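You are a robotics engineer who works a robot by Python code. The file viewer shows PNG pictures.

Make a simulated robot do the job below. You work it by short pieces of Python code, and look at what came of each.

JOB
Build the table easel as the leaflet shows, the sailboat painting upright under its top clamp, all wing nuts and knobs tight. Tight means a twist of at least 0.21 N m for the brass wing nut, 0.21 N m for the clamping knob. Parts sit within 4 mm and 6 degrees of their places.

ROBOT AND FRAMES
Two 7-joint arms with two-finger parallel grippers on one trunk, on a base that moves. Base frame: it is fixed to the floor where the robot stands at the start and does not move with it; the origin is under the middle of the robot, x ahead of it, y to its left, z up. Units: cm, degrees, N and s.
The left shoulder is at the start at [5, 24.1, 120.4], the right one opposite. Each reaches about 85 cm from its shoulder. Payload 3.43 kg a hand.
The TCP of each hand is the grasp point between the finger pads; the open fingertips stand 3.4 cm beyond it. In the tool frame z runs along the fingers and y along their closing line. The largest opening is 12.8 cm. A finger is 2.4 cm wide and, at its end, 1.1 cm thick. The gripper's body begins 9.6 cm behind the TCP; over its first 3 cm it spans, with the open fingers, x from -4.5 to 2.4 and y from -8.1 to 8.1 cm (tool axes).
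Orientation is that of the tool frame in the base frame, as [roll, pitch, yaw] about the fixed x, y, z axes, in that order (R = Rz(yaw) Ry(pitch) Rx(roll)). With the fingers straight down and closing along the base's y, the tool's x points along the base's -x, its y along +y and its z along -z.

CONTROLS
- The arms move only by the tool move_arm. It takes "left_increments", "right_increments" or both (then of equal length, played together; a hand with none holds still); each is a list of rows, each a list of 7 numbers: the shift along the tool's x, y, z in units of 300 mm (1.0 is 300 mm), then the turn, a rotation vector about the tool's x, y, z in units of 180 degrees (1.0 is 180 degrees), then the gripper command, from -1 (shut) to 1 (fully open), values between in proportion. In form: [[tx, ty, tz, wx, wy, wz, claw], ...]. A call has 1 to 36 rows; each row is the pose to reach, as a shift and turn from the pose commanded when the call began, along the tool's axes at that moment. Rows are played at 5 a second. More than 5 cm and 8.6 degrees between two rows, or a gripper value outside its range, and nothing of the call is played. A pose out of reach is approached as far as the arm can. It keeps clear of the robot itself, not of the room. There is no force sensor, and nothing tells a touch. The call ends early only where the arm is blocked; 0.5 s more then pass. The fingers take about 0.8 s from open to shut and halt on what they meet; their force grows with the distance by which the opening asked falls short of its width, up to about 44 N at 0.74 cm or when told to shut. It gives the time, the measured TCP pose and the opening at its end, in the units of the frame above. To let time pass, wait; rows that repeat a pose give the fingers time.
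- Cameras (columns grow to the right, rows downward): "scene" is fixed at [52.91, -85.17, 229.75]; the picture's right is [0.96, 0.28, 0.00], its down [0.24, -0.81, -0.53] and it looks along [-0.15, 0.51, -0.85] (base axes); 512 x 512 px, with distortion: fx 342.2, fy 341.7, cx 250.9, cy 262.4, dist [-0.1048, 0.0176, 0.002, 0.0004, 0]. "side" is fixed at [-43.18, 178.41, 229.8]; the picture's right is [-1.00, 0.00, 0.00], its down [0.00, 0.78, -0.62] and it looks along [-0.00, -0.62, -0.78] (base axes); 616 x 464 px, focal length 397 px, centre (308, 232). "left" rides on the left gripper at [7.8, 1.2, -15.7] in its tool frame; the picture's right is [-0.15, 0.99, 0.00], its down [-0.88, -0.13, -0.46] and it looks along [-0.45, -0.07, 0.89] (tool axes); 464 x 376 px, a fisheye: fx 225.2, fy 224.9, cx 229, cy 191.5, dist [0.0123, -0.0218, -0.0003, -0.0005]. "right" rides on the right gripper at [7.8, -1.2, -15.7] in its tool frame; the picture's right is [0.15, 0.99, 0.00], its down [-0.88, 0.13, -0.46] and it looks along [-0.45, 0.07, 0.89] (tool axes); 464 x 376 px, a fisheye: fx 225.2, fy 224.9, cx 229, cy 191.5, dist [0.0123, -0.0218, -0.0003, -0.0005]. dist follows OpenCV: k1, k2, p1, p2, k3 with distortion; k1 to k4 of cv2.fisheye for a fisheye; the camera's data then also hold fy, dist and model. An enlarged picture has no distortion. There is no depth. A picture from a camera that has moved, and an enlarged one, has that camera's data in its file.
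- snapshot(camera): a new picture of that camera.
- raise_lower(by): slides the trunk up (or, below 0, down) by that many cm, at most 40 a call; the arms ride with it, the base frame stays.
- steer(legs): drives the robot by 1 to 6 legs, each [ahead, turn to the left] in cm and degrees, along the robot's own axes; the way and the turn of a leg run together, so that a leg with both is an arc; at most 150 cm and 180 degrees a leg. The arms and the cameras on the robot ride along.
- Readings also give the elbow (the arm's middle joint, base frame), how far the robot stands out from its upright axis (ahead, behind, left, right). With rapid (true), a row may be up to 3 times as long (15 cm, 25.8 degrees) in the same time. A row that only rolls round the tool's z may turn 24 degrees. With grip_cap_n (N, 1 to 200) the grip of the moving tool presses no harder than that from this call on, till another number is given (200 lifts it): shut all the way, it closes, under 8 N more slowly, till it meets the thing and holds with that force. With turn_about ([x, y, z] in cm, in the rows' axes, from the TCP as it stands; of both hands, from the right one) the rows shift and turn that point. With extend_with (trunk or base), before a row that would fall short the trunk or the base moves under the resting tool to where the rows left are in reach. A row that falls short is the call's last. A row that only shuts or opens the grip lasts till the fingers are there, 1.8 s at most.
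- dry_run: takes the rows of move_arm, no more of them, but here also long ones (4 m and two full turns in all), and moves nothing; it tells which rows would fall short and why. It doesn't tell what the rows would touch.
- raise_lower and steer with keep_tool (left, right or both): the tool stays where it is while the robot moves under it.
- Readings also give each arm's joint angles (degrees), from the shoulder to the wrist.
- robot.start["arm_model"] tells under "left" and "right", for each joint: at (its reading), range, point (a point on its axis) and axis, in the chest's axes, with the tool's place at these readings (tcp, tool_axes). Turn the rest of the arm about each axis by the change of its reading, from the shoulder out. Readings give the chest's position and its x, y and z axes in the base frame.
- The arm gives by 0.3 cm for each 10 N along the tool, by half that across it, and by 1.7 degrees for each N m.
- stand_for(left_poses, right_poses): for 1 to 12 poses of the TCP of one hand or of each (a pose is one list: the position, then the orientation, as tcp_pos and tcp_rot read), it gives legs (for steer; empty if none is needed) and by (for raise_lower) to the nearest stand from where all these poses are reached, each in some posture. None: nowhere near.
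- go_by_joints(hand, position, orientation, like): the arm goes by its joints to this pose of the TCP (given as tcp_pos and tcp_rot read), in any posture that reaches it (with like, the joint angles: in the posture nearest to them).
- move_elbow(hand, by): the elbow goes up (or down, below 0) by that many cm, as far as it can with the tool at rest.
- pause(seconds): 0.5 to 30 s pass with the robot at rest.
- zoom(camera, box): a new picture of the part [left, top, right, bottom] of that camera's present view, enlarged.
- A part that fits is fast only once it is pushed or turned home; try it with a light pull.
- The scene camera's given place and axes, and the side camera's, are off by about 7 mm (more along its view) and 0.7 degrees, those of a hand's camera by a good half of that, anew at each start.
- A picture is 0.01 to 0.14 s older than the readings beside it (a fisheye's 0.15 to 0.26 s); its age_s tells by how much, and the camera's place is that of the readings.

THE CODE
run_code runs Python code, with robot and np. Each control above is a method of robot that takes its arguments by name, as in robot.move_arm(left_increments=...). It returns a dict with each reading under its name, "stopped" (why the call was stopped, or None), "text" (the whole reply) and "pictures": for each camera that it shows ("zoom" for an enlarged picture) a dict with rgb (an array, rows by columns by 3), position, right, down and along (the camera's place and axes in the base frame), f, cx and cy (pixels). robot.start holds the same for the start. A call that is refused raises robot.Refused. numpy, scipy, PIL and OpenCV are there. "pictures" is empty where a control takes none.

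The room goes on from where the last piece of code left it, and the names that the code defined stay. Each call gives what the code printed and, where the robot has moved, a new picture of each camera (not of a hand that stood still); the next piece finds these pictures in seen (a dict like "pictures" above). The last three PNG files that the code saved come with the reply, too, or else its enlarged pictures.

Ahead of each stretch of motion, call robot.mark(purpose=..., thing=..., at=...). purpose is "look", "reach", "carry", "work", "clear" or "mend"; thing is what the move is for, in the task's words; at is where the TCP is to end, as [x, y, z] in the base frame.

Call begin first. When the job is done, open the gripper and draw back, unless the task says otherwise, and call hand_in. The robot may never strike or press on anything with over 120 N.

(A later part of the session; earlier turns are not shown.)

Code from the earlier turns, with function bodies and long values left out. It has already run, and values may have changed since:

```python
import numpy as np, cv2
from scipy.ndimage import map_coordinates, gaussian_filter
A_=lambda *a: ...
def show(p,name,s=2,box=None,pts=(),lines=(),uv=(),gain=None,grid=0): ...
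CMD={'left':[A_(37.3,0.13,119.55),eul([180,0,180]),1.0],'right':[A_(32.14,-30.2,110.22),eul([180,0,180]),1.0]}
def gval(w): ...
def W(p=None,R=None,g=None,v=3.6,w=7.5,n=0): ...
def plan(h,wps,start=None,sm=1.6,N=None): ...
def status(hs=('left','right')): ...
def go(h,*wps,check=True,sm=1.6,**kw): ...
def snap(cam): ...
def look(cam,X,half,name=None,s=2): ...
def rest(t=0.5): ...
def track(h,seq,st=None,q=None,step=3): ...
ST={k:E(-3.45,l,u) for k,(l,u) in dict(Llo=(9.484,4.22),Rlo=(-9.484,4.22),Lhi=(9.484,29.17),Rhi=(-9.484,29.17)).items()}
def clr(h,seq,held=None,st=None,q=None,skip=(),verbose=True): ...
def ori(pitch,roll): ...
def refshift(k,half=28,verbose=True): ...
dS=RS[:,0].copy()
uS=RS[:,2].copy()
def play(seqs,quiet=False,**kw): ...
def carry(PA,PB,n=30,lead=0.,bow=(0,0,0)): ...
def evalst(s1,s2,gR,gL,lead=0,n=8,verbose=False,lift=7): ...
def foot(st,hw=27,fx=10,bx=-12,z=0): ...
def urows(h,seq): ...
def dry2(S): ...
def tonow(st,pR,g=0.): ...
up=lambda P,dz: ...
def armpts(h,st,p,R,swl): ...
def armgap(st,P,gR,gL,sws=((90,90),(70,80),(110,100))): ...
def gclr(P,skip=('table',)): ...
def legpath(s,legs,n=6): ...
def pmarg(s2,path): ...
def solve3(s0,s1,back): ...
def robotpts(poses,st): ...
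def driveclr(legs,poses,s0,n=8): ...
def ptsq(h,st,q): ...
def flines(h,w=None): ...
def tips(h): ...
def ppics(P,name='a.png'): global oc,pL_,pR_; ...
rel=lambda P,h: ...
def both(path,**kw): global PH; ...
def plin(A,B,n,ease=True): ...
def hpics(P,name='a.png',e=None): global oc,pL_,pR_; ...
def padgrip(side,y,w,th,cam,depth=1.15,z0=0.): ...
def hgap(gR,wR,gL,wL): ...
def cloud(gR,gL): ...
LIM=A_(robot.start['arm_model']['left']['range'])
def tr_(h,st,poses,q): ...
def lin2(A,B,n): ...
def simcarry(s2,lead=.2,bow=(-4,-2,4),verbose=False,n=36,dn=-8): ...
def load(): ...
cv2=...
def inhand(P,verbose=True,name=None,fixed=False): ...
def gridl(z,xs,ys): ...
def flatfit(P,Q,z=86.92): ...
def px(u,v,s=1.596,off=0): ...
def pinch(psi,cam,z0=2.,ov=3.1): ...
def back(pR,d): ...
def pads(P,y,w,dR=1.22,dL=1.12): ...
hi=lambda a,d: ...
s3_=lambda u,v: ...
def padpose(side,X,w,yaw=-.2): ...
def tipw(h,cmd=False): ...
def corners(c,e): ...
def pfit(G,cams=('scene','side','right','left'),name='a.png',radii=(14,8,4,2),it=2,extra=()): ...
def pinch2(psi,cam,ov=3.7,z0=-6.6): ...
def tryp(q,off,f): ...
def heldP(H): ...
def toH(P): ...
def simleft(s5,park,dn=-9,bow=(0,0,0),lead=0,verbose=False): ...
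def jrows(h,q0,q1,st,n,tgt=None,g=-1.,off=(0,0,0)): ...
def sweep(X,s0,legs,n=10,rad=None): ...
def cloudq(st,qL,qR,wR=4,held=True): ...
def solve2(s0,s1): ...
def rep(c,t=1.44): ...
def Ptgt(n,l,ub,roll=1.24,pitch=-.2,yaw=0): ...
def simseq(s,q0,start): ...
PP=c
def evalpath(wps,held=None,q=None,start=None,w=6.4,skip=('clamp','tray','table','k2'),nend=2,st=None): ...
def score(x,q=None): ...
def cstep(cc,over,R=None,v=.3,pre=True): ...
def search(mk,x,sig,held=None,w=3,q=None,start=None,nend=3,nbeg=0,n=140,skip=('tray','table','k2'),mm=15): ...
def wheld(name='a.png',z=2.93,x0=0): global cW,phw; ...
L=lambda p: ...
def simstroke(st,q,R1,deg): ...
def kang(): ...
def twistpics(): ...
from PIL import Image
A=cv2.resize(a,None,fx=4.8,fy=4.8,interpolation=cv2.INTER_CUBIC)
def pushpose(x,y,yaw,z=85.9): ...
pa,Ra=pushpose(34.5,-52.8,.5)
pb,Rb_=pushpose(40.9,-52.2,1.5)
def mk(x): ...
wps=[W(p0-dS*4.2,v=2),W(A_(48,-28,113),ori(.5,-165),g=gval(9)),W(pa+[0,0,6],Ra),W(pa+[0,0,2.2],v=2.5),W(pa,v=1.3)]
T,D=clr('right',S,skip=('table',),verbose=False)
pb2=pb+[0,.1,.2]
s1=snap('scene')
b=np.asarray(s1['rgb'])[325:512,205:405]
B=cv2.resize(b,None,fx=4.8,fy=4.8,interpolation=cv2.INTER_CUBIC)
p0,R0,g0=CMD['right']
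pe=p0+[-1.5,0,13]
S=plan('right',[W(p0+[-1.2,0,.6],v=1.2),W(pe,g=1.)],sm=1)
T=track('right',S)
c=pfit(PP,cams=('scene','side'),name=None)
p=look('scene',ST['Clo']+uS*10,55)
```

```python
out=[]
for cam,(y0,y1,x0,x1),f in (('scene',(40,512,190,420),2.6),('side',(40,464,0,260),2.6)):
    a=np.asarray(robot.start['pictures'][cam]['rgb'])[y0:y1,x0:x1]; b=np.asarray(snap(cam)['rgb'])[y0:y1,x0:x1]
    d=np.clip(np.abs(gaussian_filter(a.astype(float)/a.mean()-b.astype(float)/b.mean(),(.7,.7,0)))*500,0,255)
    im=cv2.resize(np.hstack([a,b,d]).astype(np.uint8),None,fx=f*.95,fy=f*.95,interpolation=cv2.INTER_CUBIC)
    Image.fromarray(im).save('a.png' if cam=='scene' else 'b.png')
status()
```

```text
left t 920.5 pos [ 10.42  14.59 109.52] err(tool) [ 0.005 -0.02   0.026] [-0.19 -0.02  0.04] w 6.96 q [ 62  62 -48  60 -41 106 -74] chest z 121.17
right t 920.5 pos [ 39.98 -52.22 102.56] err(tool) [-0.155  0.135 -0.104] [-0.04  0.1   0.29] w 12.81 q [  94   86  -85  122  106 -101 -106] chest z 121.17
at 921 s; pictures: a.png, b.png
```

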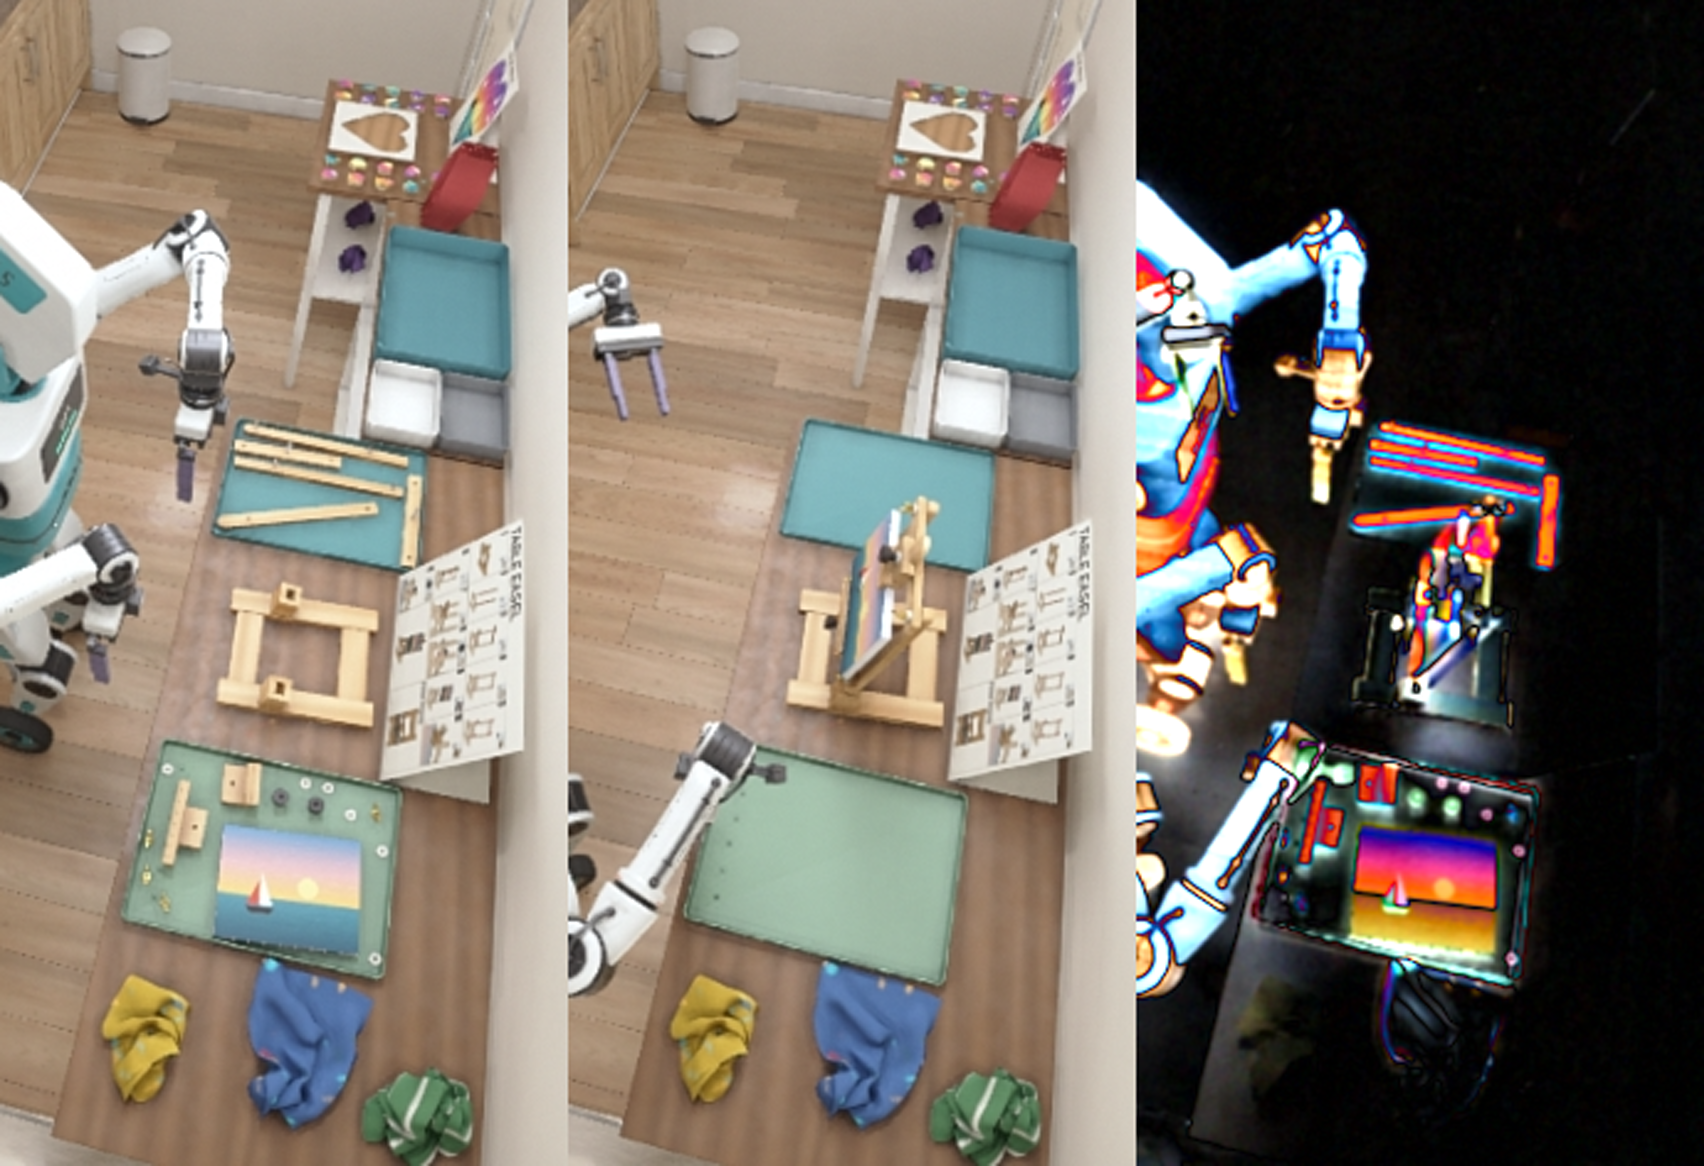

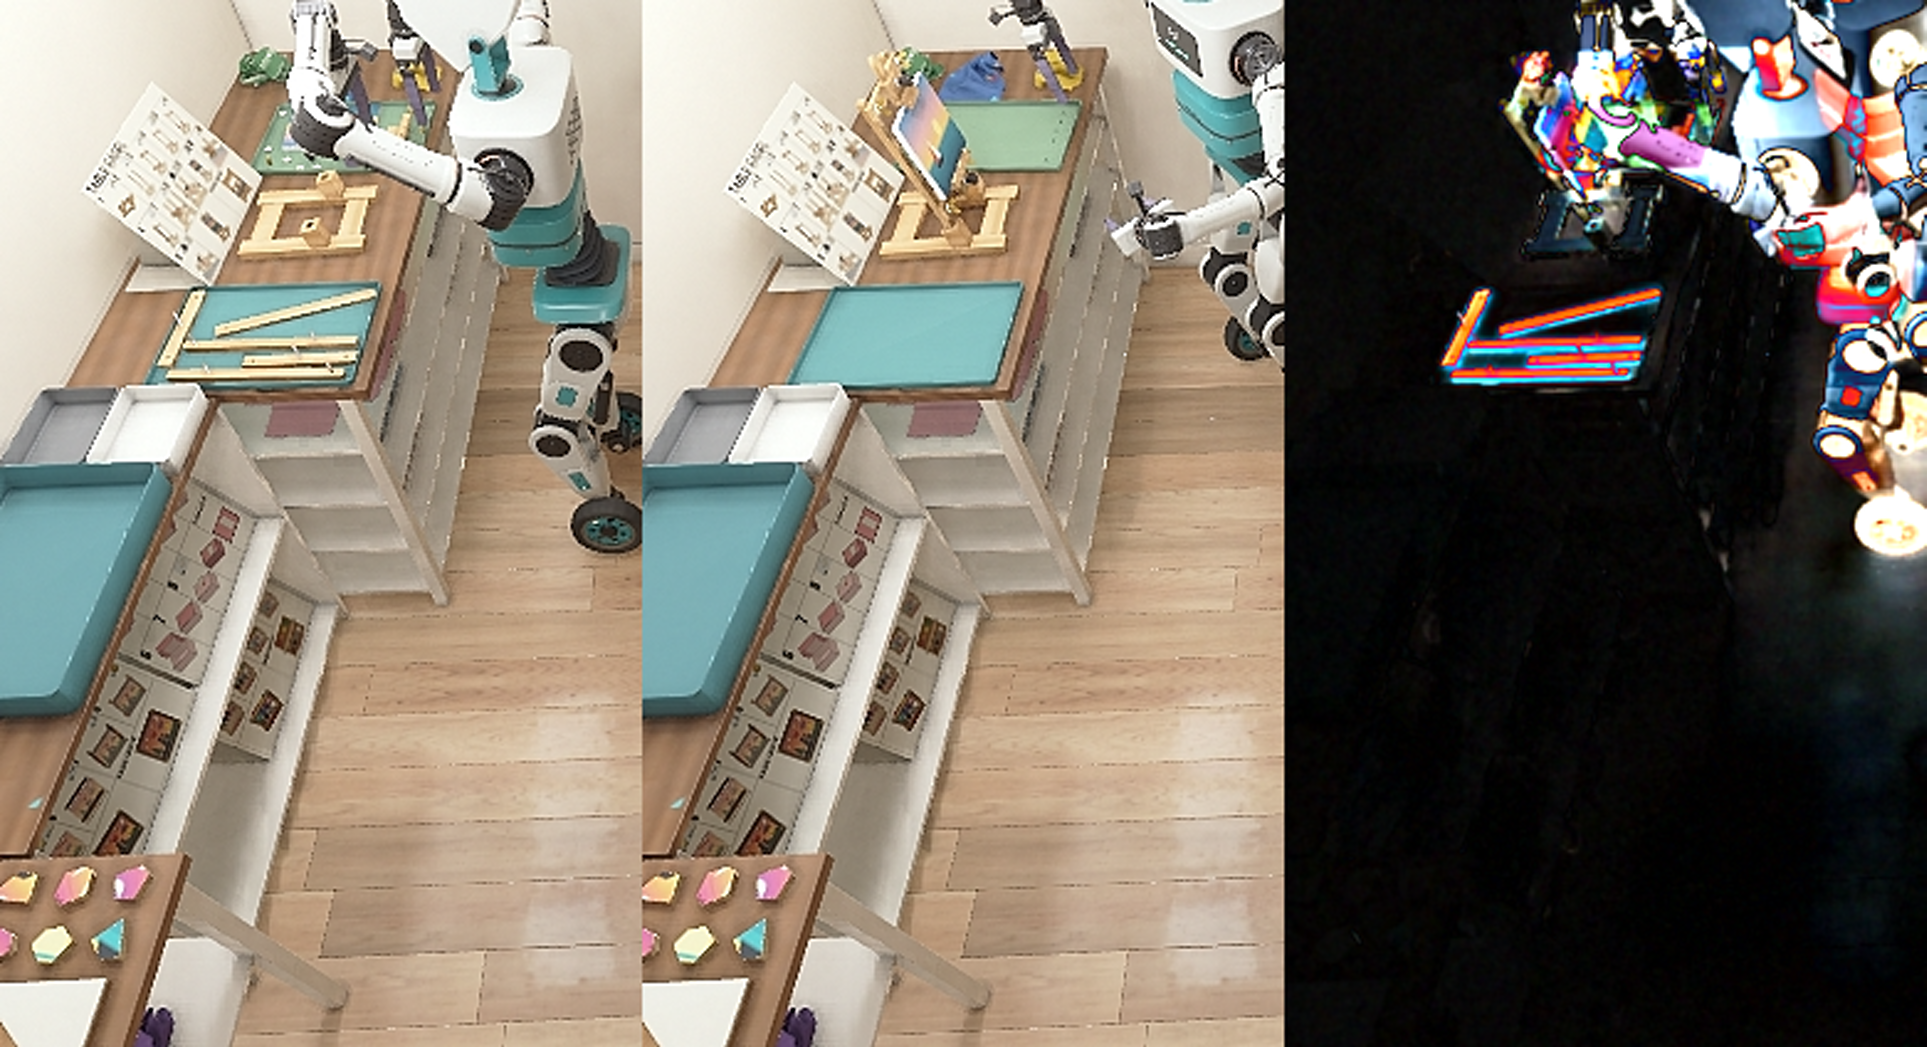

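Request:
hand_in()

```text
Handed in.
```

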